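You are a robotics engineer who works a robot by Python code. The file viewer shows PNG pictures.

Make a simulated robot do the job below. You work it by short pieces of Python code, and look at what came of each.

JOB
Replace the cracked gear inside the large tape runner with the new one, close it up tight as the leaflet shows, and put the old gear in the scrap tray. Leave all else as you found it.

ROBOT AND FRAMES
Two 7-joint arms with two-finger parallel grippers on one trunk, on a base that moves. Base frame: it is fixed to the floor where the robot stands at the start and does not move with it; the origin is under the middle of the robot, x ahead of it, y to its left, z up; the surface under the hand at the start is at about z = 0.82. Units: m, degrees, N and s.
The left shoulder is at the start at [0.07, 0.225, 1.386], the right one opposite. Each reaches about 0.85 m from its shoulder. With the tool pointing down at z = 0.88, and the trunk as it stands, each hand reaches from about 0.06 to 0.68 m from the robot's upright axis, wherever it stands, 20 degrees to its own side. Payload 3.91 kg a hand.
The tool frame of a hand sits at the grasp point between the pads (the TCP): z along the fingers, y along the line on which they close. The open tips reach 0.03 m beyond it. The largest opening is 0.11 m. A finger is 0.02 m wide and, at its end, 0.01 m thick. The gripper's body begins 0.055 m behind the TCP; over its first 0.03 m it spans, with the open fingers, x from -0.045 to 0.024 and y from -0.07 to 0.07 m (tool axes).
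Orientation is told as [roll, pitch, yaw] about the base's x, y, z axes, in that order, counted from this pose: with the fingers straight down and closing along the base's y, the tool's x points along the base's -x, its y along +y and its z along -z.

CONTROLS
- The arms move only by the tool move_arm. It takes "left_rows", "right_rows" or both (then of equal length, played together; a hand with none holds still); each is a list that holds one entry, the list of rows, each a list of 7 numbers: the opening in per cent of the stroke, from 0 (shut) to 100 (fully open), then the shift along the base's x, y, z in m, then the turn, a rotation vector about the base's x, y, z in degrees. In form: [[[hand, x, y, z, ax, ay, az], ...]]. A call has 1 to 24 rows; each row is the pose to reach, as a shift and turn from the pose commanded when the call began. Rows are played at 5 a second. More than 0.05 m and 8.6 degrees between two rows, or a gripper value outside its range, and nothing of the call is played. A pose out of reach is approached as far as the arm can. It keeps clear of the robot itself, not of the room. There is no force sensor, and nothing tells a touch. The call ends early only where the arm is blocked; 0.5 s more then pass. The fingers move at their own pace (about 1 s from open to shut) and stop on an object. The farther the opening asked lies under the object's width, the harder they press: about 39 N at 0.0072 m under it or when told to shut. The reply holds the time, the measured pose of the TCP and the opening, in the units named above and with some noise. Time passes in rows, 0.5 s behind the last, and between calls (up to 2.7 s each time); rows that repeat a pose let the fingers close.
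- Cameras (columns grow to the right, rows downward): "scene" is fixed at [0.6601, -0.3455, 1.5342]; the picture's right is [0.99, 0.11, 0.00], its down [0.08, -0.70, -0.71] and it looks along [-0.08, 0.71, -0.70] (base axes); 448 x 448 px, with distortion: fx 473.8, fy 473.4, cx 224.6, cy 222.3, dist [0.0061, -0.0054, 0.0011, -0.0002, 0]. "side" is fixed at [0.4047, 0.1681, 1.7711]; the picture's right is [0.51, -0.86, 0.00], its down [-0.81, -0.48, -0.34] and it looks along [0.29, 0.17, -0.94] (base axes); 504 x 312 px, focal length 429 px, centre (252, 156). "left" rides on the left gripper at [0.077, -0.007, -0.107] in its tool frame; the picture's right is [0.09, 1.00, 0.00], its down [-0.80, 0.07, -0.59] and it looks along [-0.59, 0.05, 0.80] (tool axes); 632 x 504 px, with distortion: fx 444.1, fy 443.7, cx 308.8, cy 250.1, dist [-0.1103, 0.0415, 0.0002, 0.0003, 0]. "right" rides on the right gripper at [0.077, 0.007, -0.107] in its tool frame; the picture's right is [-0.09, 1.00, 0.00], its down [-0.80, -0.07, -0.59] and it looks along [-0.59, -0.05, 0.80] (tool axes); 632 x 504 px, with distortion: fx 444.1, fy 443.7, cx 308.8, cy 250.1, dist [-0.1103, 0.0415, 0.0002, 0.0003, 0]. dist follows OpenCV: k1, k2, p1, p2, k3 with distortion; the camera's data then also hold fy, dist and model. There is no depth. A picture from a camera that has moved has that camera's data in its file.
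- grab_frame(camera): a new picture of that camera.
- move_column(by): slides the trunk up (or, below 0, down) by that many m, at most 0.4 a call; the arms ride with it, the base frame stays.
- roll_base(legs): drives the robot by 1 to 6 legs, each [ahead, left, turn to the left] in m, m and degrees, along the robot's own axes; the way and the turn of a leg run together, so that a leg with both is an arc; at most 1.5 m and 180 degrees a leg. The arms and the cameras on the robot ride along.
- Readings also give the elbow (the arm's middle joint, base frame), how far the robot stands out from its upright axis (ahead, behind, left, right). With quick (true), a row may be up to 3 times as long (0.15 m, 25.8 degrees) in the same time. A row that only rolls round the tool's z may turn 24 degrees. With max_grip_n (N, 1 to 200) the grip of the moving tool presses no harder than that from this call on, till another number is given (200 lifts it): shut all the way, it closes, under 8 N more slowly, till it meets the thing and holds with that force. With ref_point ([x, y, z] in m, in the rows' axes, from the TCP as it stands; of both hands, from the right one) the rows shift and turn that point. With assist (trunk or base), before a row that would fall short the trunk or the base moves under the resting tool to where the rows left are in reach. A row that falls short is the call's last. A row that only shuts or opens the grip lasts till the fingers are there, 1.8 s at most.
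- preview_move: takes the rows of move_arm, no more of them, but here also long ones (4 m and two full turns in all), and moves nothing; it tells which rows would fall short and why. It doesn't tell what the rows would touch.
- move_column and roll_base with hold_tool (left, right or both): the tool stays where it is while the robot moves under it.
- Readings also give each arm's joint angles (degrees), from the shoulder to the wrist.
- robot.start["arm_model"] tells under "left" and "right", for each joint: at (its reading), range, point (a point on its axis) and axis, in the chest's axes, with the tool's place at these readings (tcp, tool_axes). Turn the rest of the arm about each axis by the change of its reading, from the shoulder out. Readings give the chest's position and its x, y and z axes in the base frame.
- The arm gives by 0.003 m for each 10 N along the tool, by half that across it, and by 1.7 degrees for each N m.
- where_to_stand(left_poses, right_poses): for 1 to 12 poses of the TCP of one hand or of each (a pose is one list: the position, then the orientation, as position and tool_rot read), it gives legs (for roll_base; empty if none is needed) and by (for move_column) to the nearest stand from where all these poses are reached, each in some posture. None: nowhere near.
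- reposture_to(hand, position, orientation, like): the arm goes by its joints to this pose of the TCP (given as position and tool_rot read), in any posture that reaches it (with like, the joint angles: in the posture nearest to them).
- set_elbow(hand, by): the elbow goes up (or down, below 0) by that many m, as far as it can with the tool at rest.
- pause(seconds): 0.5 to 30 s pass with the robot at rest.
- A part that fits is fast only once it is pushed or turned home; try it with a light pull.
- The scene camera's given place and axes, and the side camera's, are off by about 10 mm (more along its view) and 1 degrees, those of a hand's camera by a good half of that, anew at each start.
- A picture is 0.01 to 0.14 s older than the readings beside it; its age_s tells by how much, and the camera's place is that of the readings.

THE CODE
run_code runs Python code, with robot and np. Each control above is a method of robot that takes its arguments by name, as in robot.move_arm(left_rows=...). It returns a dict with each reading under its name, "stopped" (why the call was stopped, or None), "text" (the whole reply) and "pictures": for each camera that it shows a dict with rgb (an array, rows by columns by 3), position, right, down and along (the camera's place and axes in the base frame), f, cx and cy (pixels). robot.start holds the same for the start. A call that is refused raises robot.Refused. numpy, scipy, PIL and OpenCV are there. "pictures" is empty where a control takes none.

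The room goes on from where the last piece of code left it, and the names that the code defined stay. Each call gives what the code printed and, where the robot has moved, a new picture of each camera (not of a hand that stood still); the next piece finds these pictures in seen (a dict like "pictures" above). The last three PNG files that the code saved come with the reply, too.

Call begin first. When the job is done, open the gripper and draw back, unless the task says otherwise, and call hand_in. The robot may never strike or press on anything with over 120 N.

Request:
begin()

```text
The code runs in /workdir/runs/start0.
time: 0.0
left_position: [0.2757, 0.3498, 1.0482]
left_tool_rot: [0.0, 0.1, 0.0]
left_grip_width: 0.11
left_joint angles: [-47.3, 80.2, 32.9, 134.1, -83.9, -15.2, 126.9]
left_elbow: [0.054, 0.5234, 1.3472]
right_position: [0.3751, 0.0284, 1.0269]
right_tool_rot: [-0.1, 0.1, 0.0]
right_grip_width: 0.1097
right_joint angles: [5.9, -3.5, -40.7, 107.0, 3.0, -113.7, 38.1]
right_elbow: [0.1174, -0.1943, 1.0904]
trunk travel left (down, up): [-0.881, 0.059]
robot x, y, heading: [-0.0014, -0.0002, -0.2]
stands out: [0.427, 0.265, 0.598, 0.285]
chest position: [0.003, 0.003, 1.3858]
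chest axes: [[1.0, 0.0, -0.0023], [0.0, 1.0, -0.002], [0.0023, 0.002, 1.0]]
at 0 s; pictures: scene, right, left, side
```

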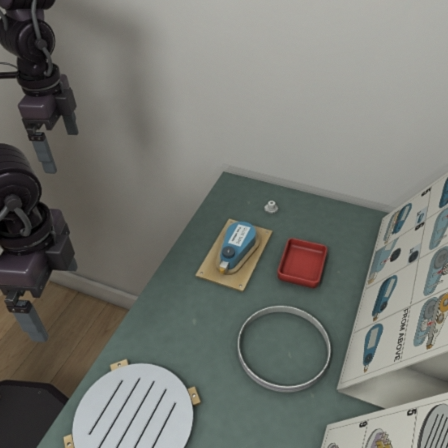

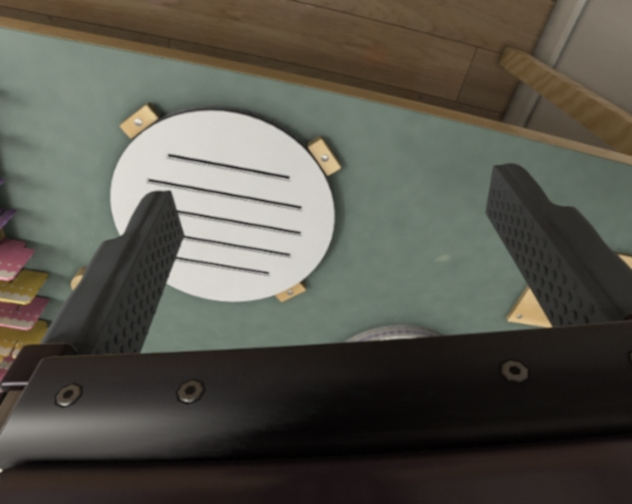

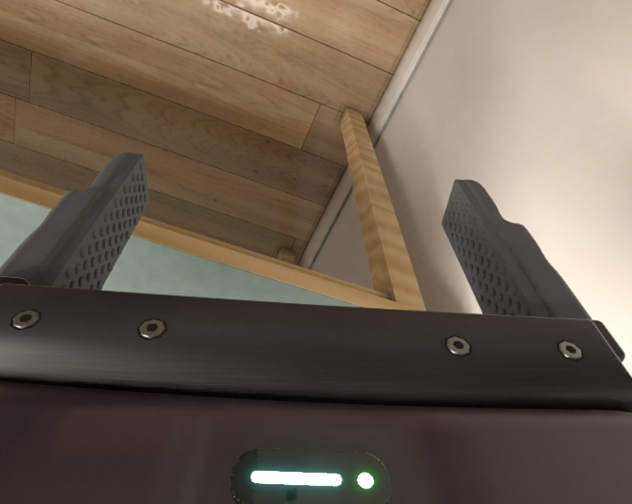

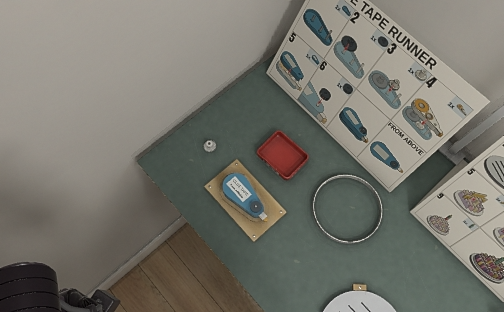

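```python
from PIL import Image
import numpy as np, cv2
print(robot.start.keys())
for k,p in robot.start['pictures'].items():
    print(k,{a:(b if a!='rgb' else b.shape) for a,b in p.items()})
print(robot.start['arm_model'])
def crop(p,box,s,name):
    im=Image.fromarray(p['rgb']).crop(box)
    im=im.resize((int(im.width*s),int(im.height*s)),Image.BICUBIC); im.save(name)
S=robot.start['pictures']
crop(S['side'],(250,0,504,200),5,'a.png')
crop(S['side'],(180,120,330,260),7,'b.png')
crop(S['scene'],(180,170,350,320),6,'c.png')
```

```text
dict_keys(['stopped', 'text', 'time', 'left_position', 'left_tool_rot', 'left_grip_width', 'left_joint angles', 'left_elbow', 'right_position', 'right_tool_rot', 'right_grip_width', 'right_joint angles', 'right_elbow', 'trunk travel left (down, up)', 'robot x, y, heading', 'stands out', 'chest position', 'chest axes', 'pictures', 'arm_model'])
scene {'position': array([ 0.6601, -0.3455,  1.5342]), 'right': array([0.9938, 0.1108, 0.    ]), 'down': array([ 0.0777, -0.697 , -0.7129]), 'along': array([-0.079 ,  0.7085, -0.7013]), 'f': 473.8, 'cx': 224.6, 'cy': 222.3, 'fy': 473.4, 'dist': array([ 0.0061, -0.0054,  0.0011, -0.0002,  0.    ]), 'model': 'radial', 'age_s': 0.097, 'rgb': (448, 448, 3)}
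right {'position': array([0.2961, 0.0335, 1.1319]), 'right': array([ 8.92e-02,  9.96e-01, -4.00e-04]), 'down': array([ 0.8011, -0.0715,  0.5942]), 'along': array([ 0.5919, -0.0533, -0.8043]), 'f': 444.1, 'cx': 308.8, 'cy': 250.1, 'fy': 443.7, 'dist': array([-0.1103,  0.0415,  0.0002,  0.0003,  0.    ]), 'model': 'radial', 'age_s': 0.039, 'rgb': (504, 632, 3)}
left {'position': array([0.1975, 0.3397, 1.1527]), 'right': array([-8.730e-02,  9.962e-01, -2.000e-04]), 'down': array([0.8025, 0.0704, 0.5925]), 'along': array([ 0.5903,  0.0516, -0.8055]), 'f': 444.1, 'cx': 308.8, 'cy': 250.1, 'fy': 443.7, 'dist': array([-0.1103,  0.0415,  0.0002,  0.0003,  0.    ]), 'model': 'radial', 'age_s': 0.034, 'rgb': (504, 632, 3)}
side {'position': array([0.4047, 0.1681, 1.7711]), 'right': array([ 0.5125, -0.8587,  0.    ]), 'down': array([-0.8091, -0.4829, -0.335 ]), 'along': array([ 0.2877,  0.1717, -0.9422]), 'f': 428.6, 'cx': 252.0, 'cy': 156.0, 'age_s': 0.114, 'rgb': (312, 504, 3)}
{'left': {'at': [-47.3, 80.18, 32.86, 134.12, -83.91, -15.2, 126.94], 'range': [[-66.0, 170.0], [-23.0, 147.0], [-147.0, 147.0], [2.0, 144.0], [-84.0, 84.0], [-115.0, 115.0], [-172.0, 172.0]], 'point': [[0.0668, 0.1522, 0.0007], [0.0668, 0.2222, 0.0008], [0.0555, 0.3109, -0.0095], [0.0485, 0.5197, -0.0384], [0.282, 0.3587, -0.0726], [0.2705, 0.3432, -0.1451], [0.2707, 0.3434, -0.2001]], 'axis': [[0.0, -1.0, -0.002], [0.6799, 0.0015, -0.7333], [0.1251, -0.9856, 0.114], [-0.238, -0.1413, -0.9609], [-0.5807, -0.7723, 0.2574], [-0.7994, 0.6008, -0.0008], [-0.0036, -0.0035, 1.0]], 'slides': [False, False, False, False, False, False, False], 'tcp': [0.2711, 0.3439, -0.3351], 'tool_axes': [[-1.0, -0.0002, -0.0036], [-0.0002, 1.0, 0.0035], [0.0036, 0.0035, -1.0]]}, 'right': {'at': [5.9, -3.5, -40.72, 107.01, 2.97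, -113.7, 38.11], 'range': [[-66.0, 170.0], [-23.0, 147.0], [-147.0, 147.0], [2.0, 144.0], [-84.0, 84.0], [-115.0, 115.0], [-172.0, 172.0]], 'point': [[0.0668, -0.1578, 0.0], [0.0668, -0.2278, -0.0001], [0.0762, -0.2221, -0.0894], [0.1132, -0.1958, -0.2954], [0.3152, -0.0187, -0.1981], [0.3691, 0.0236, -0.1676], [0.3693, 0.0238, -0.2226]], 'axis': [[0.0, -1.0, -0.002], [-0.9945, 0.0002, -0.1051], [0.1049, 0.0631, -0.9925], [0.6536, -0.7566, 0.0209], [0.3196, 0.2508, -0.9138], [0.6171, -0.7869, -0.0001], [0.0036, 0.003, -1.0]], 'slides': [False, False, False, False, False, False, False], 'tcp': [0.3698, 0.0242, -0.3576], 'tool_axes': [[-1.0, 0.0, -0.0036], [0.0, 1.0, 0.003], [0.0036, 0.003, -1.0]]}}
at 0 s; pictures: a.png, b.png, c.png
```

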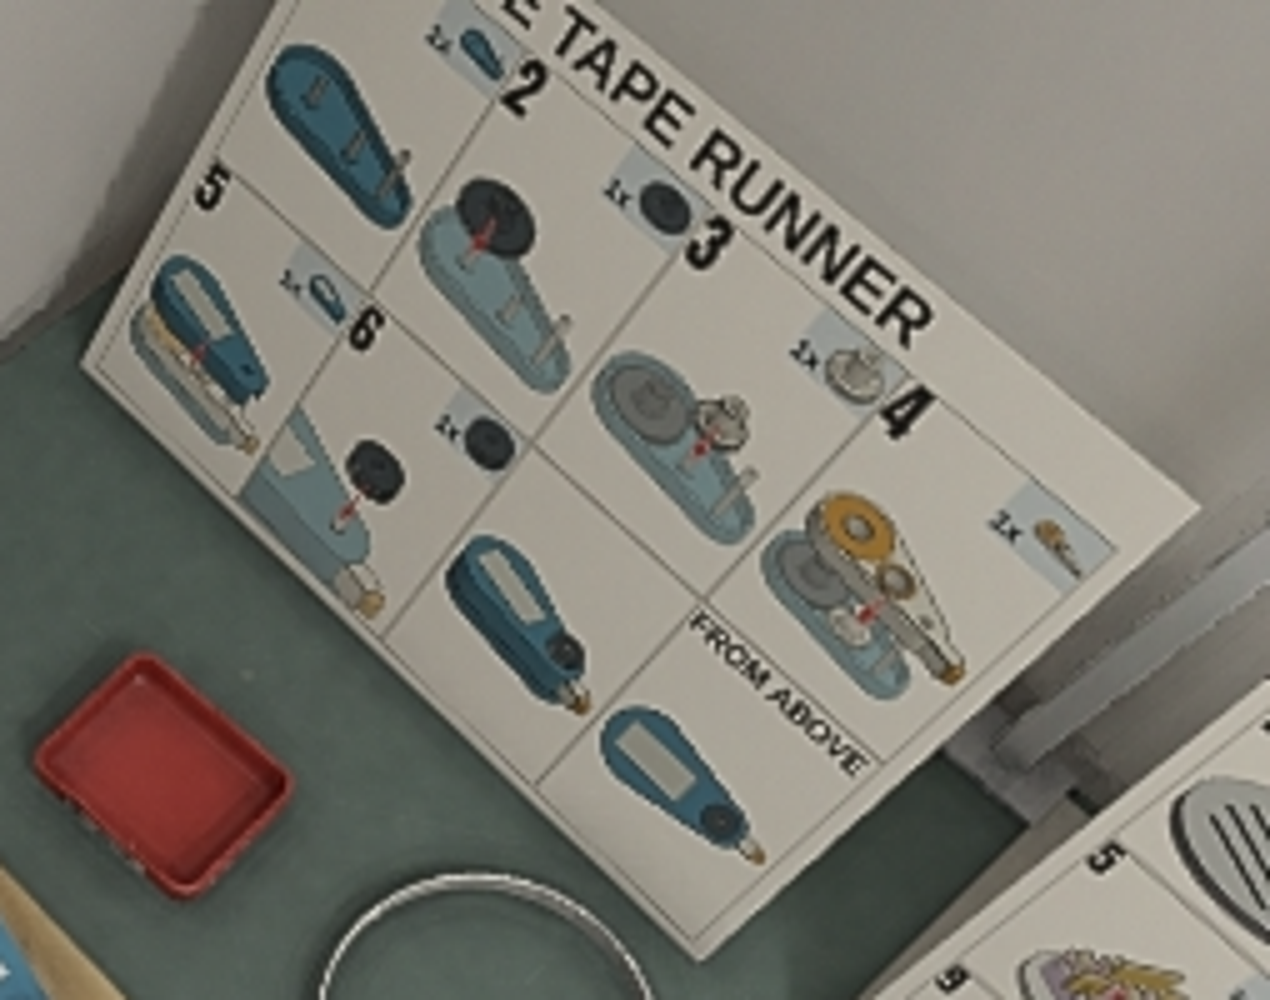

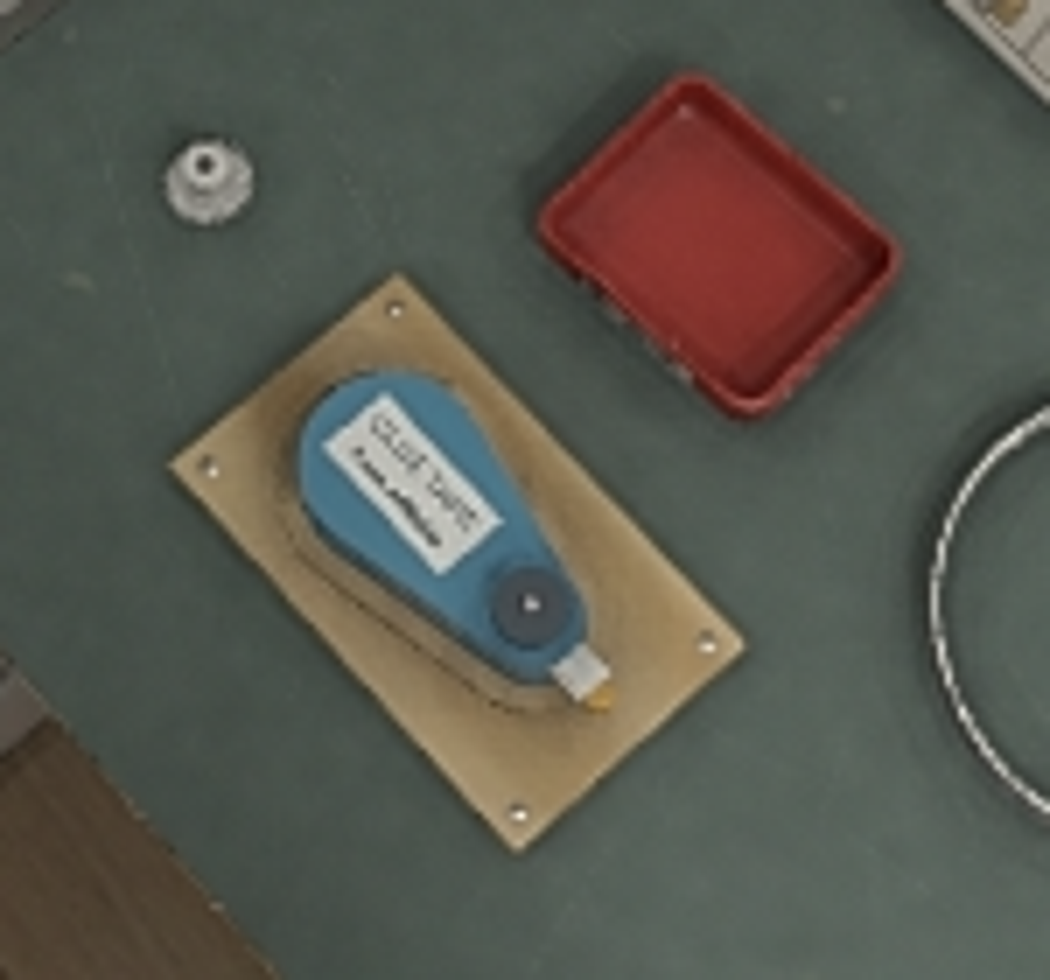

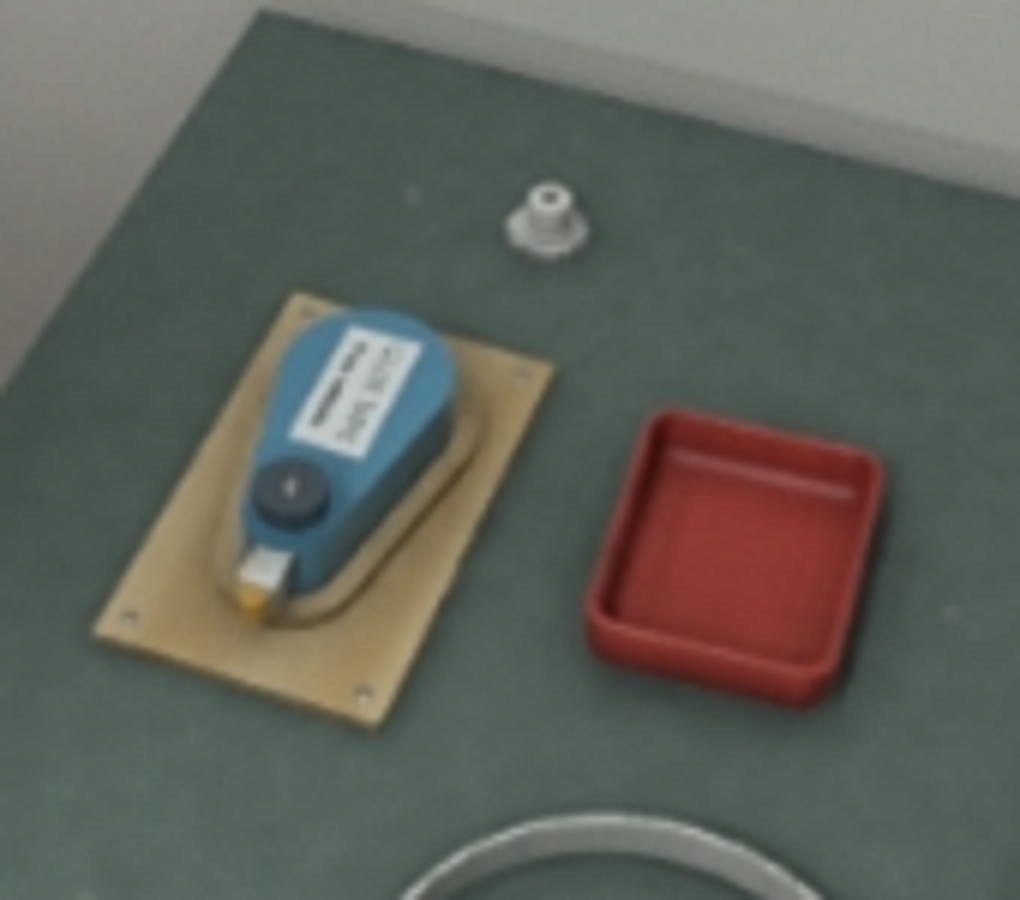

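```python
from scipy.spatial.transform import Rotation as Rot
def Kof(p):
    return np.array([[p['f'],0,p['cx']],[0,p.get('fy',p['f']),p['cy']],[0,0,1.]])
def ray(p,u,v):
    d=np.array(p.get('dist',np.zeros(5)),float)
    xy=cv2.undistortPointsIter(np.array([[[u,v]]],float),Kof(p),d,None,None,(cv2.TERM_CRITERIA_COUNT|cv2.TERM_CRITERIA_EPS,50,1e-9))[0,0]
    r=xy[0]*np.array(p['right'])+xy[1]*np.array(p['down'])+np.array(p['along'])
    return np.array(p['position']),r/np.linalg.norm(r)
def onz(p,u,v,z):
    o,r=ray(p,u,v); return o+r*(z-o[2])/r[2]
def proj(p,X):
    X=np.atleast_2d(X)-np.array(p['position'])
    Xc=np.stack([X@p['right'],X@p['down'],X@p['along']],1)
    uv,_=cv2.projectPoints(Xc,np.zeros(3),np.zeros(3),Kof(p),np.array(p.get('dist',np.zeros(5)),float))
    return uv[:,0,:]
def tri(obs):
    A=np.zeros((3,3));b=np.zeros(3);rs=[]
    for p,u,v in obs:
        o,r=ray(p,u,v);M=np.eye(3)-np.outer(r,r);A+=M;b+=M@o;rs.append((o,M))
    X=np.linalg.solve(A,b)
    return X,[round(float(np.linalg.norm(M@(X-o)))*1000,1) for o,M in rs]
np.set_printoptions(precision=4,suppress=True,linewidth=160)
def sd(x,y): return (S['side'],180+x/7-.5,120+y/7-.5)
def sc(x,y): return (S['scene'],180+x/6-.5,170+y/6-.5)
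for n,a,b in [('gear top',(205,163),(549,197)),('knob',(531,603),(291,486)),('s1',(395,308),(524,373)),('s2',(208,465),(308,313)),('s3',(518,812),(129,615)),('s4',(707,641),(363,692)),('tip',(598,700),(252,600)),
  ('trayA',(690,75),(880,455)),('trayB',(540,222),(660,408)),('trayC',(750,415),(590,615)),('trayD',(900,255),(825,675))]:
    print(n,*tri([sd(*a),sc(*b)]))
print('table corner',tri([(S['side'],135,156),(S['scene'],223.5,171)]))
for u,v in [(135,156),(260,311),(266,72),(390,191),(348,208),(411,211),(265,55)]:
    print(u,v,onz(S['side'],u,v,0.82))
```

```text
gear top [0.6735 0.4475 0.8216] [2.9, 2.9]
knob [0.5949 0.2723 0.8442] [3.2, 3.2]
s1 [0.6676 0.3684 0.8068] [4.2, 4.2]
s2 [0.5882 0.3934 0.8043] [3.4, 3.4]
s3 [0.543  0.246  0.8029] [4.2, 4.2]
s4 [0.6227 0.2212 0.8044] [4.4, 4.4]
tip [0.5844 0.2408 0.822 ] [4.5, 4.5]
trayA [0.7869 0.3219 0.8273] [5.7, 5.7]
trayB [0.7142 0.3389 0.8247] [4.6, 4.6]
trayC [0.6926 0.2455 0.8228] [5.3, 5.3]
trayD [0.7672 0.2294 0.8226] [5.1, 5.1]
table corner (array([0.5557, 0.589 , 0.7917]), [2.8, 2.8])
135 156 [0.5539 0.578  0.82  ]
260 311 [0.4089 0.1511 0.82  ]
266 72 [0.9071 0.4267 0.82  ]
390 191 [0.784  0.0266 0.82  ]
348 208 [0.6992 0.0914 0.82  ]
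411 211 [ 0.7658 -0.0335  0.82  ]
265 55 [0.9489 0.454  0.82  ]
at 0 s; pictures: none, as the robot has not moved
```

```python
R0=np.diag([-1.,1,-1])
def RM(r,p,y): return Rot.from_euler('xyz',[r,p,y],degrees=True).as_matrix()@R0
def rpy(R): return Rot.from_matrix(R@R0.T).as_euler('xyz',degrees=True)
last=dict(robot.start)
CMD={h:[np.array(last[h+'_position']),RM(*last[h+'_tool_rot']),100.] for h in('left','right')}
def upd(r):
    for k,v in r.items():
        if k!='pictures': last[k]=v
    return r
def sync(h):
    CMD[h][0]=np.array(last[h+'_position']);CMD[h][1]=RM(*last[h+'_tool_rot'])
def st(h):
    print(h,np.array(last[h+'_position']),last[h+'_tool_rot'],'w',last[h+'_grip_width'],'j',last[h+'_joint angles'],'elb',last[h+'_elbow'],'stop',last['stopped'])
def mkrows(h,pos,R,g,step=0.04,astep=8.0):
    p0,Rc,g0=CMD[h]
    d=np.array(pos)-p0; rv=Rot.from_matrix(R@Rc.T).as_rotvec(degrees=True)
    n=max(1,int(np.ceil(np.linalg.norm(d)/step)),int(np.ceil(np.linalg.norm(rv)/astep)))
    return [[float(g)]+list(map(float,d*i/n))+list(map(float,rv*i/n)) for i in range(1,n+1)]
def prev(h,pos,R):
    rows=mkrows(h,pos,R,CMD[h][2])[:24]
    r=robot.preview_move(**{h+'_rows':[rows]}); print(r['text'])
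def go(h,pos=None,R=None,g=None,step=0.04,astep=8.0,hold=0,quiet=False,**kw):
    pos=CMD[h][0].copy() if pos is None else np.array(pos,float)
    R=CMD[h][1].copy() if R is None else R
    g=CMD[h][2] if g is None else g
    while True:
        rows=mkrows(h,pos,R,g,step,astep); fin=len(rows)<=24
        rows=rows[:24]
        if fin: rows+= [rows[-1]]*min(hold,24-len(rows))
        r=upd(robot.move_arm(**{h+'_rows':[rows]},**kw))
        CMD[h][0]=CMD[h][0]+np.array(rows[-1][1:4]);CMD[h][1]=Rot.from_rotvec(rows[-1][4:],degrees=True).as_matrix()@CMD[h][1];CMD[h][2]=g
        if r['stopped']:
            print('STOPPED',r['text']);sync(h);return r
        if fin: break
    if not quiet: st(h); print('   err mm',(np.array(last[h+'_position'])-CMD[h][0])*1000)
    return r
def grab(c):
    r=robot.grab_frame(camera=c); upd(r); return r['pictures'][c]
prev('left',[0.52,0.25,1.10],RM(0,-40,-15))
r=robot.where_to_stand(left_poses=[[0.6,0.27,0.85,0,0,-18],[0.6,0.27,0.85,0,0,70],[0.6,0.27,0.85,0,0,-100],[0.67,0.45,0.83,0,0,-18],[0.74,0.28,0.85,0,0,-18],[0.6,0.27,1.0,0,0,-18]])
print(r['text'])
```

```text
every row is in reach
legs: [[0.225, 0.0, 0.0]]
by: -0.1
at 0 s; pictures: scene, side
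```

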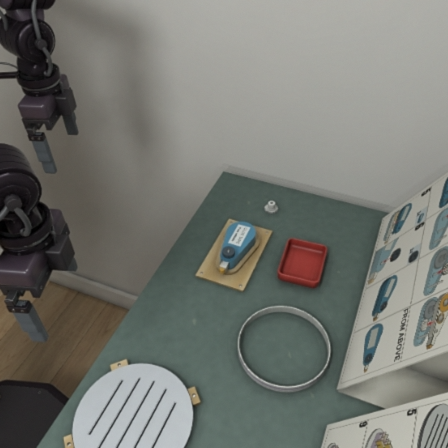

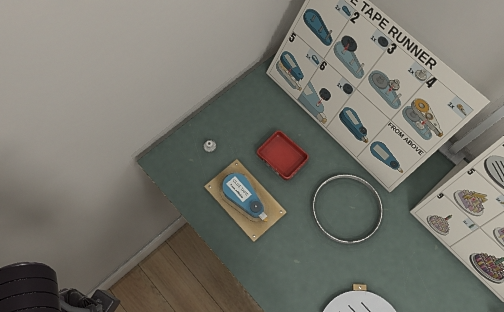

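```python
r=go('left',[0.56,0.30,1.10],RM(0,-42,-15))
p=grab('left')
Image.fromarray(p['rgb']).rotate(180).resize((1264,1008),Image.BICUBIC).save('a.png')
```

```text
left [0.5601 0.2969 1.1013] [0.0, -41.9, -14.8] w 0.11 j [-53.1, 117.1, 26.4, 111.9, -18.7, -14.0, 112.9] elb [0.1991, 0.4856, 1.4586] stop None
   err mm [ 0.1 -3.1  1.3]
at 3 s; pictures: scene, left, side, a.png
```

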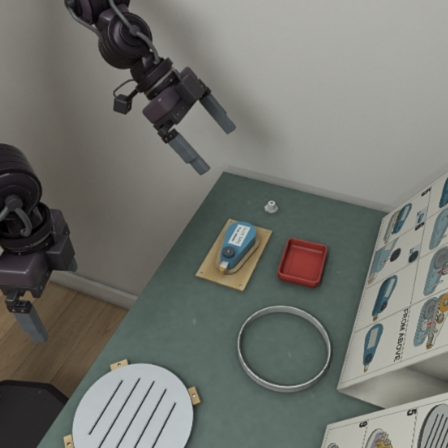

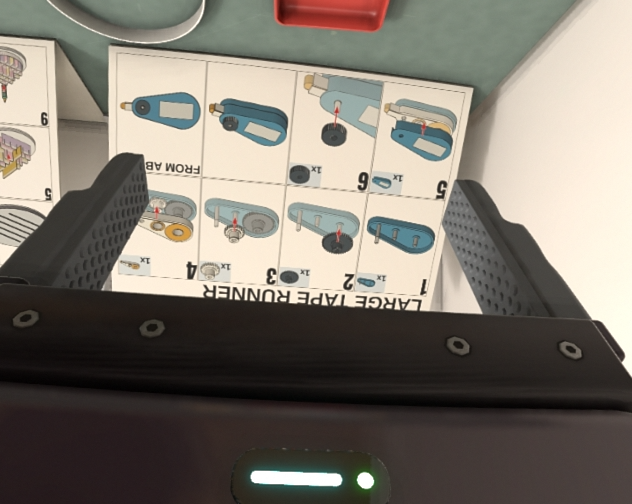

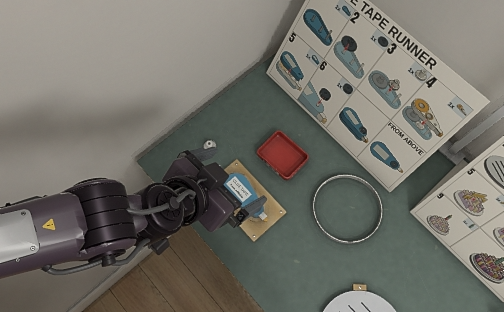

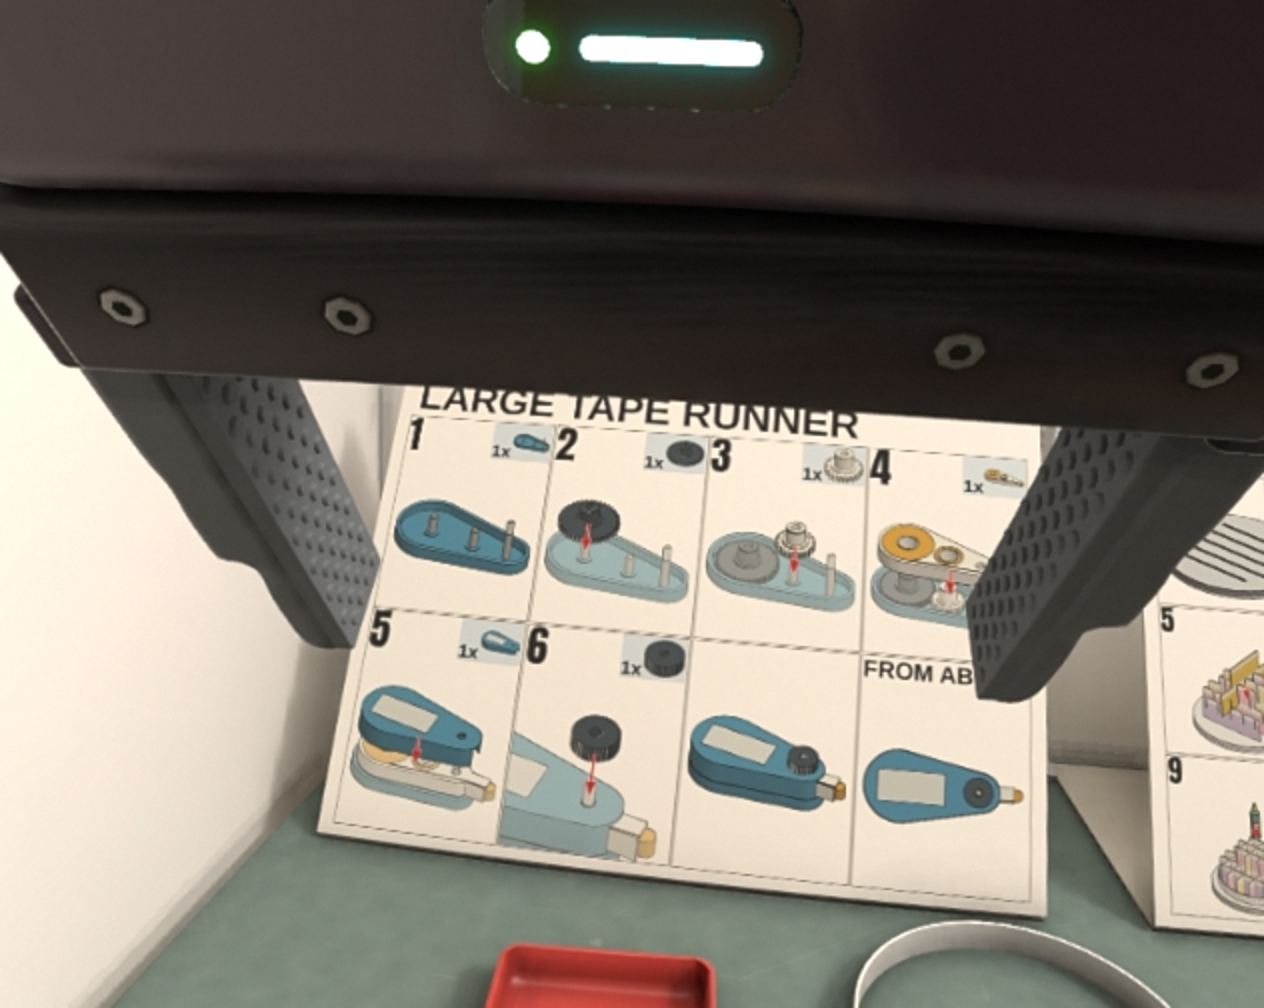

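```python
def show(p,name='a.png',box=None,s=2,rot=True):
    im=Image.fromarray(p['rgb'])
    if box: im=im.crop(box)
    if rot: im=im.rotate(180)
    im.resize((int(im.width*s),int(im.height*s)),Image.BICUBIC).save(name)
L1=p
prev('left',[0.72,0.20,1.08],RM(0,-48,-18))
r=go('left',[0.70,0.19,1.09],RM(0,-48,-18))
L2=grab('left');show(L2,'a.png',(60,0,600,330),2.6)
```

```text
left hand would fall short: row 4, 5 (row 4: joint 1, 2 at its end (1 is at the shoulder); short by 0.018 m and 1.0 degrees; another posture of the arm reaches the last pose; with assist the robot looks for a place from which the rows are in reach)
left [0.6699 0.2098 1.0924] [-0.3, -47.0, -17.0] w 0.11 j [-66.6, 145.7, 30.2, 91.5, -6.9, -12.1, 129.3] elb [0.3108, 0.3866, 1.4715] stop None
   err mm [-30.1  19.8   2.4]
at 4 s; pictures: scene, left, side, a.png
```

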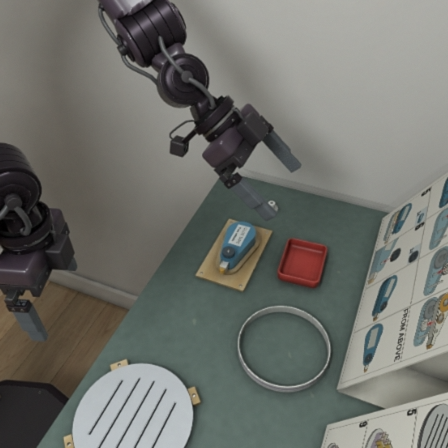

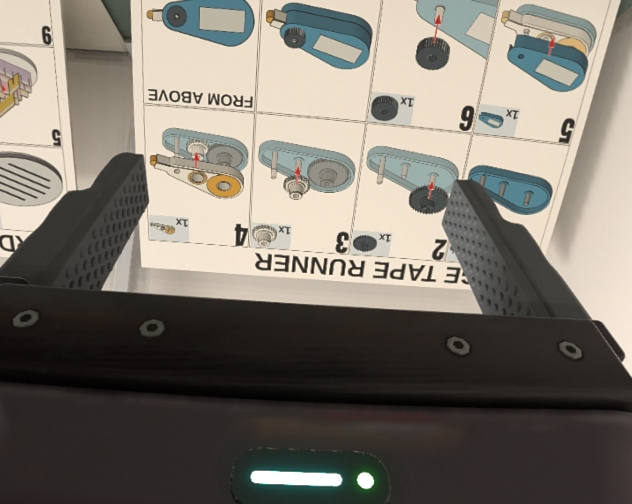

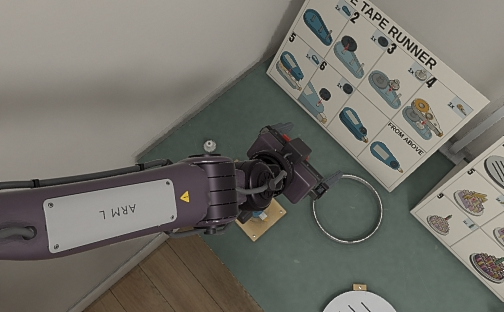

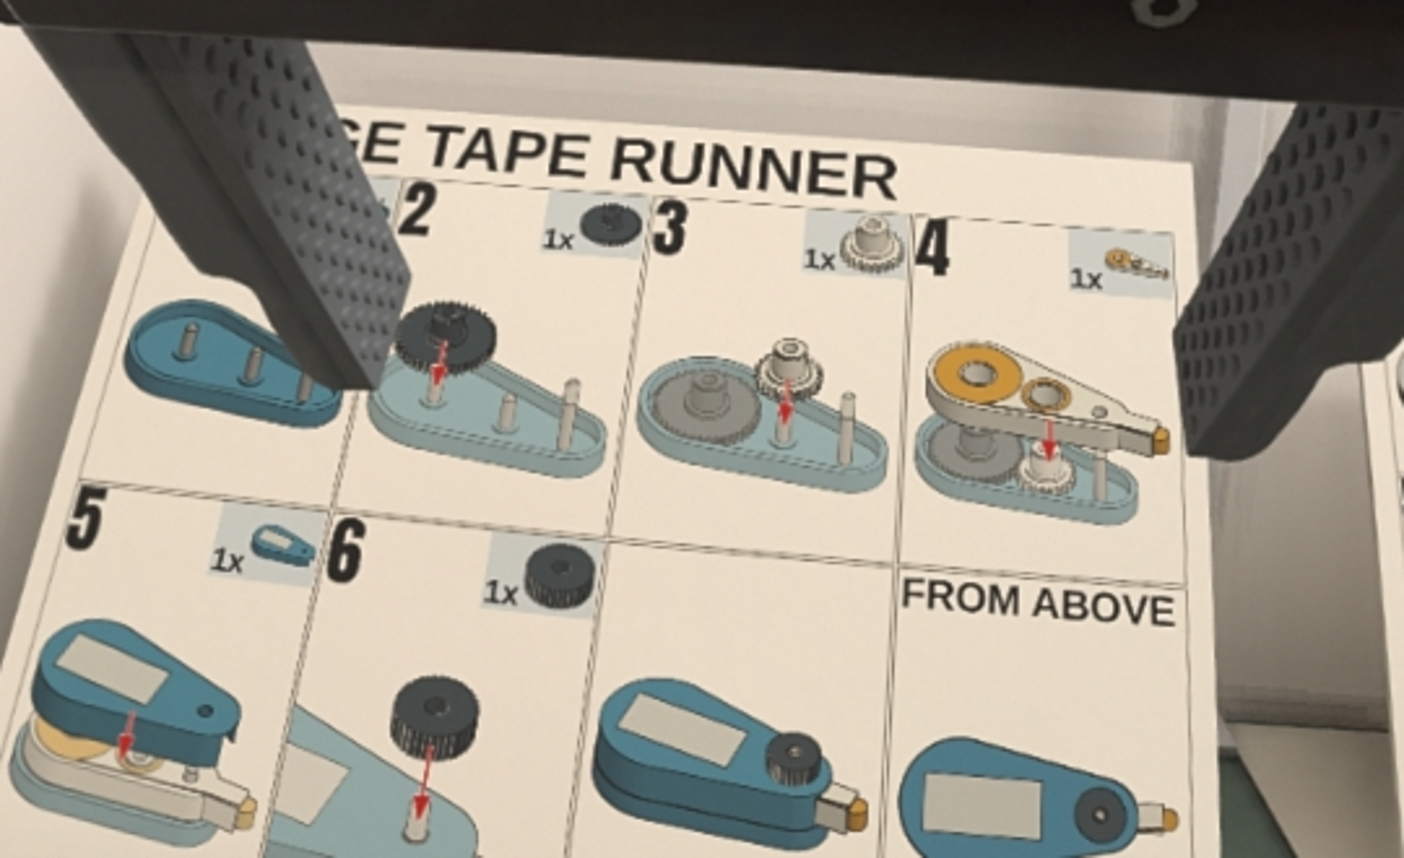

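```python
print(r['text']); print(r.keys())
sync('left')
r=go('left',[0.48,0.30,1.05],RM(0,-10,-15))
print(r['text'])
AM=robot.start['arm_model']
def fk(h,q,full=False):
    m=AM[h]; Rr=np.eye(3); t=np.zeros(3); pts=[]
    for i in range(7):
        pt=np.array(m['point'][i]);ax=np.array(m['axis'][i]);ax=ax/np.linalg.norm(ax)
        pts.append(Rr@pt+t)
        Ri=Rot.from_rotvec(ax*np.radians(q[i]-m['at'][i])).as_matrix()
        t=Rr@(pt-Ri@pt)+t; Rr=Rr@Ri
    P=Rr@np.array(m['tcp'])+t; Rt=Rr@np.array(m['tool_axes']).T
    return (P,Rt,pts) if full else (P,Rt)
def chest(): return np.array(last['chest position']),np.array(last['chest axes']).T
c,C=chest()
P,Rt=fk('left',last['left_joint angles']); print(c+C@P,rpy(C@Rt))
L3=grab('left');show(L3,'a.png',(60,0,600,330),2.6)
```

```text
time: 4.4
left_position: [0.6699, 0.2098, 1.0924]
left_tool_rot: [-0.3, -47.0, -17.0]
left_grip_width: 0.11
left_joint angles: [-66.6, 145.7, 30.2, 91.5, -6.9, -12.1, 129.3]
left_elbow: [0.3108, 0.3866, 1.4715]
left hand out of reach, approached as far as the arm can: row 5 (row 5: joint 1, 2 at its end (1 is at the shoulder); short by 0.038 m and 1.0 degrees)
right_position: [0.3749, 0.0288, 1.027]
right_tool_rot: [-0.1, 0.1, 0.0]
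right_grip_width: 0.1097
right_joint angles: [5.8, -3.3, -41.0, 107.0, 3.0, -113.6, 38.4]
right_elbow: [0.1175, -0.1937, 1.0926]
left joints allow a turn about the tool's z of: [300.0, -40.0]
trunk travel left (down, up): [-0.881, 0.059]
robot x, y, heading: [-0.0014, -0.0002, -0.2]
stands out: [0.715, 0.265, 0.468, 0.286]
chest position: [0.0057, 0.003, 1.3867]
chest axes: [[1.0, 0.0001, -0.0035], [-0.0001, 1.0, -0.0018], [0.0035, 0.0018, 1.0]]
dict_keys(['stopped', 'text', 'time', 'left_position', 'left_tool_rot', 'left_grip_width', 'left_joint angles', 'left_elbow', 'left hand out of reach, approached as far as the arm can', 'right_position', 'right_tool_rot', 'right_grip_width', 'right_joint angles', 'right_elbow', "left joints allow a turn about the tool's z of", 'trunk travel left (down, up)', 'robot x, y, heading', 'stands out', 'chest position', 'chest axes', 'pictures'])
left [0.4799 0.3008 1.0502] [0.0, -10.1, -15.2] w 0.11 j [-51.9, 136.4, 20.2, 109.4, -35.7, 6.3, 130.6] elb [0.2559, 0.4272, 1.5072] stop None
   err mm [-0.1  0.8  0.2]
time: 6.1
left_position: [0.4799, 0.3008, 1.0502]
left_tool_rot: [0.0, -10.1, -15.2]
left_grip_width: 0.11
left_joint angles: [-51.9, 136.4, 20.2, 109.4, -35.7, 6.3, 130.6]
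left_elbow: [0.2559, 0.4272, 1.5072]
right_position: [0.375, 0.0281, 1.027]
right_tool_rot: [-0.1, 0.1, 0.0]
right_grip_width: 0.1097
right_joint angles: [5.9, -3.4, -40.9, 107.1, 3.0, -113.8, 38.3]
right_elbow: [0.1155, -0.1919, 1.0907]
left joints allow a turn about the tool's z of: [300.0, -50.0]
trunk travel left (down, up): [-0.881, 0.059]
robot x, y, heading: [-0.0014, -0.0002, -0.2]
stands out: [0.517, 0.265, 0.509, 0.286]
chest position: [0.0047, 0.0019, 1.3863]
chest axes: [[1.0, 0.0, -0.0032], [0.0, 1.0, -0.0014], [0.0032, 0.0014, 1.0]]
[0.4776 0.2983 1.0523] [  0.1955 -10.1642 -15.1232]
at 6 s; pictures: scene, left, side, a.png
```

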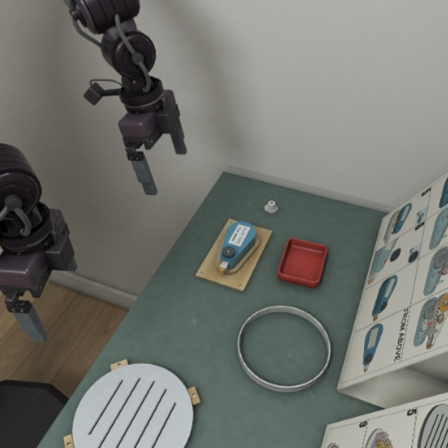

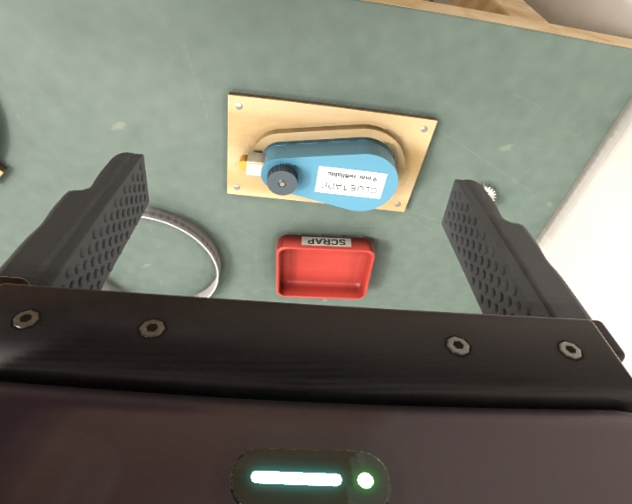

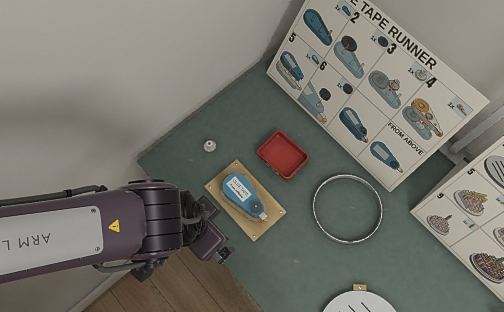

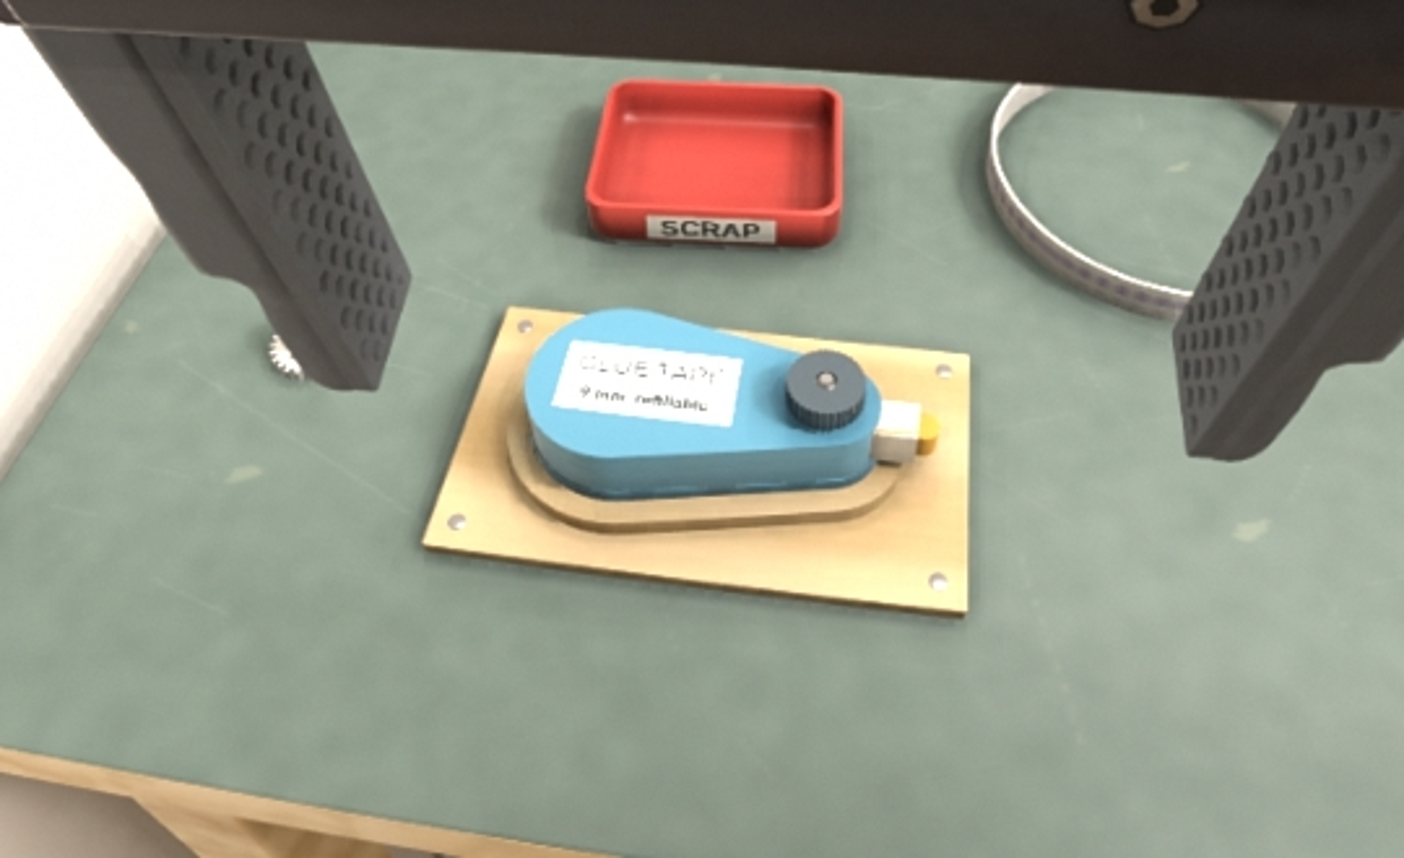

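```python
from scipy.optimize import least_squares
def ikfam(h,P,R,base,dz,n=40,seed=0):
    bx,by,bh=base; Rb=Rot.from_euler('z',bh,degrees=True).as_matrix(); c=np.array([bx,by,1.386+dz])
    Pc=Rb.T@(np.array(P)-c); Rc=Rb.T@R
    lo,hi=np.array(AM[h]['range']).T; rng=np.random.default_rng(seed); out=[]
    def f(q):
        p,r=fk(h,q); return np.r_[(p-Pc)*10,Rot.from_matrix(r@Rc.T).as_rotvec()]
    for i in range(n):
        s=least_squares(f,lo+(hi-lo)*rng.uniform(.1,.9,7),bounds=(lo,hi),max_nfev=40)
        if s.cost<1e-7:
            e=c+Rb@fk(h,s.x,True)[2][3]; mg=np.minimum(s.x-lo,hi-s.x)[:6].min()
            out.append((mg,s.x,e))
    return sorted(out,key=lambda t:-t[0])
import time
t=time.time()
for base,dz in [((0.16,0.04,0),-0.1),((0.16,0.04,0),-0.2)]:
    for P in [(0.6,0.28,0.86),(0.675,0.45,0.84)]:
        o=ikfam('left',P,RM(0,0,-18),base,dz,n=16)
        print(base,dz,P)
        for mg,q,e in o[:6]: print('   ',round(mg),q.round(0),e.round(3),'wall',round(0.747-e[0]*.32-e[1]*.947,3))
print(time.time()-t)
```

```text
(0.16, 0.04, 0) -0.1 (0.6, 0.28, 0.86)
    12 [  -0.    2.   -1.  103.   10. -103.  -27.] [0.246 0.274 0.987] wall 0.409
    11 [   1.    7.   -8.  102.   30. -104.  -39.] [0.253 0.296 0.989] wall 0.386
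    1 [ 50.  49. -67.  94. -83. -25. 110.] [0.395 0.476 1.159] wall 0.17
    1 [ 50.  49. -67.  94. -83. -25. 110.] [0.394 0.476 1.158] wall 0.17
    1 [ 49.  49. -66.  94. -83. -26. 110.] [0.394 0.476 1.156] wall 0.171
    0 [ 105.   35. -147.  101.  -41.    4.  134.] [0.475 0.424 1.338] wall 0.193
(0.16, 0.04, 0) -0.1 (0.675, 0.45, 0.84)
    18 [ 72.  52. -97.  63. -66.  -0.  84.] [0.417 0.486 1.222] wall 0.153
    16 [  81.   -7.  115.   64.   63.    3. -168.] [0.522 0.246 1.234] wall 0.347
    15 [ 66.  52. -87.  62. -69.  -5.  81.] [0.411 0.486 1.208] wall 0.155
    10 [  70.  -10.   93.   60.   74.  -14. -157.] [0.507 0.232 1.182] wall 0.365
    7 [ 29.  15.  30.  58. -77. -93.  27.] [0.381 0.349 1.044] wall 0.295
    1 [ 41.  44. -34.  55. -83. -36.  65.] [0.388 0.461 1.13 ] wall 0.186
(0.16, 0.04, 0) -0.2 (0.6, 0.28, 0.86)
    15 [ 104.   51. -120.  108.  -69.    3.  128.] [0.427 0.483 1.227] wall 0.153
    5 [-57. 142.  31. 111. -47.  12. 137.] [0.44  0.436 1.307] wall 0.193
    1 [ 82.  54. -92. 106. -83.  -7. 123.] [0.416 0.495 1.16 ] wall 0.146
    0 [ 81.  54. -90. 105. -84.  -7. 123.] [0.415 0.495 1.157] wall 0.146
(0.16, 0.04, 0) -0.2 (0.675, 0.45, 0.84)
    10 [109.  -2. 137.  82.  46.  25. 170.] [0.516 0.266 1.27 ] wall 0.33
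    9 [  89.  -12.  105.   74.   75.    3. -171.] [0.524 0.218 1.178] wall 0.373
    8 [  87.   58. -102.   74.  -76.    3.   89.] [0.403 0.505 1.175] wall 0.139
    6 [-60. 141.  15.  84. -37.  28. 115.] [0.441 0.447 1.289] wall 0.183
    1 [ 74.  58. -81.  72. -83.  -7.  85.] [0.398 0.505 1.141] wall 0.141
    0 [  81.  -13.   92.   71.   84.   -7. -166.] [0.52  0.213 1.139] wall 0.379
8.007062911987305
at 6 s; pictures: none, as the robot has not moved
```

```python
def go(h,pos=None,R=None,g=None,step=0.04,astep=8.0,hold=0,quiet=False,**kw):
    pos=CMD[h][0].copy() if pos is None else np.array(pos,float)
    R=CMD[h][1].copy() if R is None else R
    g=CMD[h][2] if g is None else g
    while True:
        rows=mkrows(h,pos,R,g,step,astep); fin=len(rows)<=24
        rows=rows[:24]
        if fin: rows+= [rows[-1]]*min(hold,24-len(rows))
        r=upd(robot.move_arm(**{h+'_rows':[rows]},**kw))
        CMD[h][0]=CMD[h][0]+np.array(rows[-1][1:4]);CMD[h][1]=Rot.from_rotvec(rows[-1][4:],degrees=True).as_matrix()@CMD[h][1];CMD[h][2]=g
        odd=[(k,v) for k,v in r.items() if k not in robot.start and 'joints allow' not in k]
        if odd: print('NOTE',odd)
        if r['stopped'] or any('out of reach' in k for k,v in odd):
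            print('STOPPED',r['stopped']);sync(h);st(h);raise RuntimeError('move ended short')
        if fin: break
    if not quiet: st(h); print('   err mm',(np.array(last[h+'_position'])-CMD[h][0])*1000)
    return r
prev('right',[0.36,0.0,1.08],RM(0,55,0))
go('right',[0.36,0.0,1.08],RM(0,55,0))
p=grab('right');show(p,'a.png',None,1.6)
```

```text
right hand would fall short: row 1, 2, 3, 4, 5, 6, 7 (row 1: joint 6 at its end (1 is at the shoulder); short by 0.007 m and 6.0 degrees; another posture of the arm reaches the last pose; with assist the robot looks for a place from which the rows are in reach)
NOTE [('right hand out of reach, approached as far as the arm can', 'row 1 (row 1: joint 6 at its end (1 is at the shoulder); short by 0.006 m and 6.0 degrees)')]
STOPPED None
right [0.3737 0.0265 1.0279] [0.1, 1.8, -0.1] w 0.1097 j [5.1, -5.3, -38.6, 106.8, 0.7, -115.3, 38.3] elb [0.1118, -0.1852, 1.091] stop None
Traceback (most recent call last):
  File "code8", line 20, in <module>
    go('right',[0.36,0.0,1.08],RM(0,55,0))
    ~~^^^^^^^^^^^^^^^^^^^^^^^^^^^^^^^^^^^^
  File "code8", line 15, in go
    print('STOPPED',r['stopped']);sync(h);st(h);raise RuntimeError('move ended short')
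                                                ^^^^^^^^^^^^^^^^^^^^^^^^^^^^^^^^^^^^^^
RuntimeError: move ended short
at 7 s; pictures: scene, side
```

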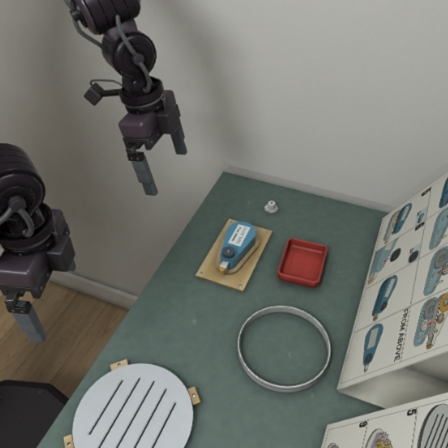

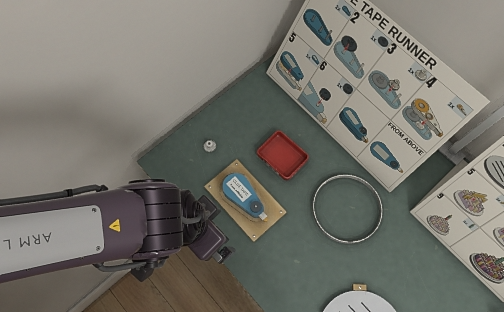

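```python
prev('left',[0.42,0.28,1.05],RM(0,0,-150))
go('left',[0.42,0.28,1.05],RM(0,0,-150))
p=grab('left');show(p,'a.png',None,1.6); PB=p
```

```text
every row is in reach
left [0.42   0.2814 1.0506] [0.0, 0.1, -150.3] w 0.11 j [-51.3, 138.6, 22.1, 115.9, -43.5, 9.6, 1.1] elb [0.2583, 0.4165, 1.5164] stop None
   err mm [0.  1.4 0.6]
at 11 s; pictures: scene, left, side, a.png
```

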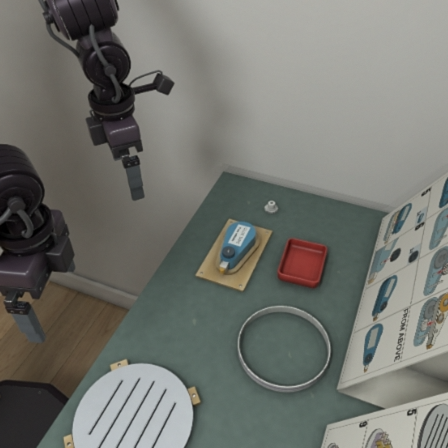

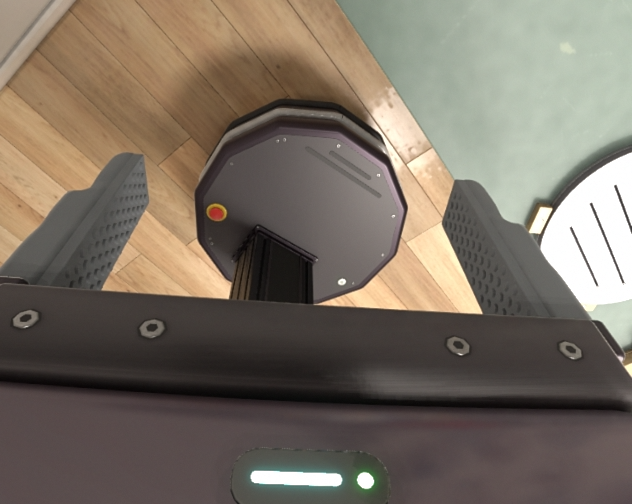

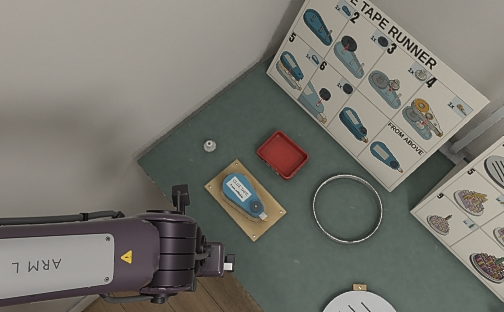

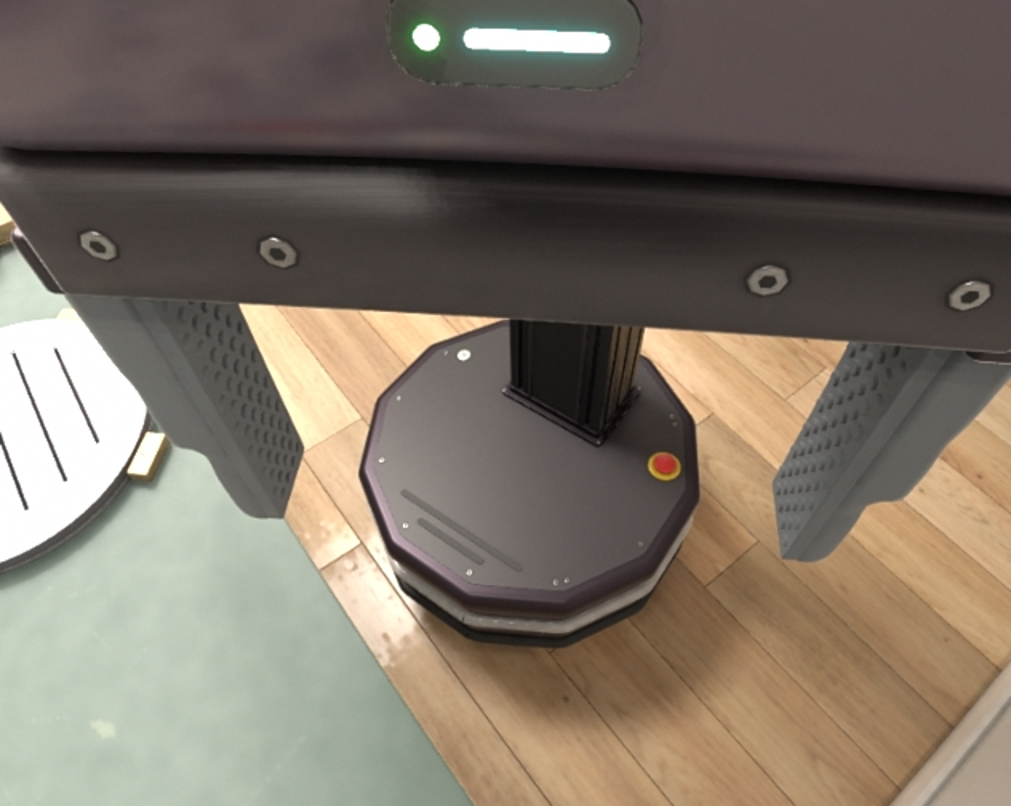

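```python
def ikbest(h,P,R,base,dz,q0):
    bx,by,bh=base; Rb=Rot.from_euler('z',bh,degrees=True).as_matrix(); c=np.array([bx,by,1.386+dz])
    Pc=Rb.T@(np.array(P)-c); Rc=Rb.T@R
    lo,hi=np.array(AM[h]['range']).T
    def f(q):
        p,r=fk(h,q); mg=np.minimum(q-lo,hi-q)[:6]
        return np.r_[(p-Pc)*100,Rot.from_matrix(r@Rc.T).as_rotvec()*20,0.1*np.exp(-mg/15)]
    s=least_squares(f,np.array(q0,float),max_nfev=40,x_scale=10)
    q=s.x; e=c+Rb@fk(h,q,True)[2][3]
    return np.minimum(q-lo,hi-q)[:6].min(),q,e,np.linalg.norm(f(q)[:3])*10
W=[(0.6,0.28,0.85),(0.6,0.28,0.97),(0.675,0.45,0.84),(0.74,0.28,0.88),(0.52,0.15,0.85),(0.52,0.3,0.95)]
t=time.time()
for fam,q0,dzs in [('out',[104,51,-120,100,-60,3,128],(-0.1,-0.2)),('down',[0,2,0,100,10,-100,-27],(0.0,0.05))]:
  for base in [(0.17,0.06,0),(0.23,0.06,0)]:
    for dz in dzs:
        o=[ikbest('left',P,RM(0,0,-18),base,dz,q0) for P in W]
        print(fam,base,dz,'margin',[round(x[0]) for x in o],'wall',[round(0.747-x[2][0]*.32-x[2][1]*.947,2) for x in o],'err',round(max(x[3] for x in o),1),o[0][1].round(0))
print(time.time()-t)
```

```text
out (0.17, 0.06, 0) -0.1 margin [24, 18, 26, 23, 24, 16] wall [np.float64(0.14), np.float64(0.14), np.float64(0.13), np.float64(0.2), np.float64(0.21), np.float64(0.11)] err 0.0 [  85.   45. -118.   99.  -60.   -8.  125.]
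out (0.17, 0.06, 0) -0.2 margin [19, 14, 18, 19, 22, 11] wall [np.float64(0.14), np.float64(0.15), np.float64(0.12), np.float64(0.2), np.float64(0.21), np.float64(0.12)] err 0.0 [ 106.   47. -124.  110.  -65.    2.  132.]
out (0.23, 0.06, 0) -0.1 margin [24, 17, 26, 23, 23, 6] wall [np.float64(0.11), np.float64(0.11), np.float64(0.09), np.float64(0.15), np.float64(0.18), np.float64(0.09)] err 0.0 [  83.   52. -118.  111.  -60.  -15.  128.]
out (0.23, 0.06, 0) -0.2 margin [18, 13, 16, 19, 12, -1] wall [np.float64(0.11), np.float64(0.12), np.float64(0.09), np.float64(0.15), np.float64(0.19), np.float64(0.1)] err 0.0 [ 106.   54. -125.  123.  -66.   -3.  138.]
down (0.17, 0.06, 0) 0.0 margin [27, 10, 26, 30, 27, 14] wall [np.float64(0.37), np.float64(0.39), np.float64(0.34), np.float64(0.31), np.float64(0.4), np.float64(0.4)] err 0.0 [  1.   4.   4.  84. -46. -84.  24.]
down (0.17, 0.06, 0) 0.05 margin [35, 18, 40, 31, 36, 22] wall [np.float64(0.33), np.float64(0.39), np.float64(0.27), np.float64(0.31), np.float64(0.34), np.float64(0.41)] err 0.0 [  4.  12.  -7.  74. -45. -72.  31.]
down (0.23, 0.06, 0) 0.0 margin [21, 10, 19, 26, 31, 17] wall [np.float64(0.41), np.float64(0.38), np.float64(0.36), np.float64(0.34), np.float64(0.38), np.float64(0.38)] err 0.0 [-12.  -2.  -6.  97.  38. -84. -50.]
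down (0.23, 0.06, 0) 0.05 margin [36, 18, 40, 27, 30, 25] wall [np.float64(0.33), np.float64(0.38), np.float64(0.27), np.float64(0.33), np.float64(0.38), np.float64(0.41)] err 0.0 [ -7.  13.  -5.  85. -45. -72.  32.]
4.210674285888672
at 11 s; pictures: none, as the robot has not moved
```

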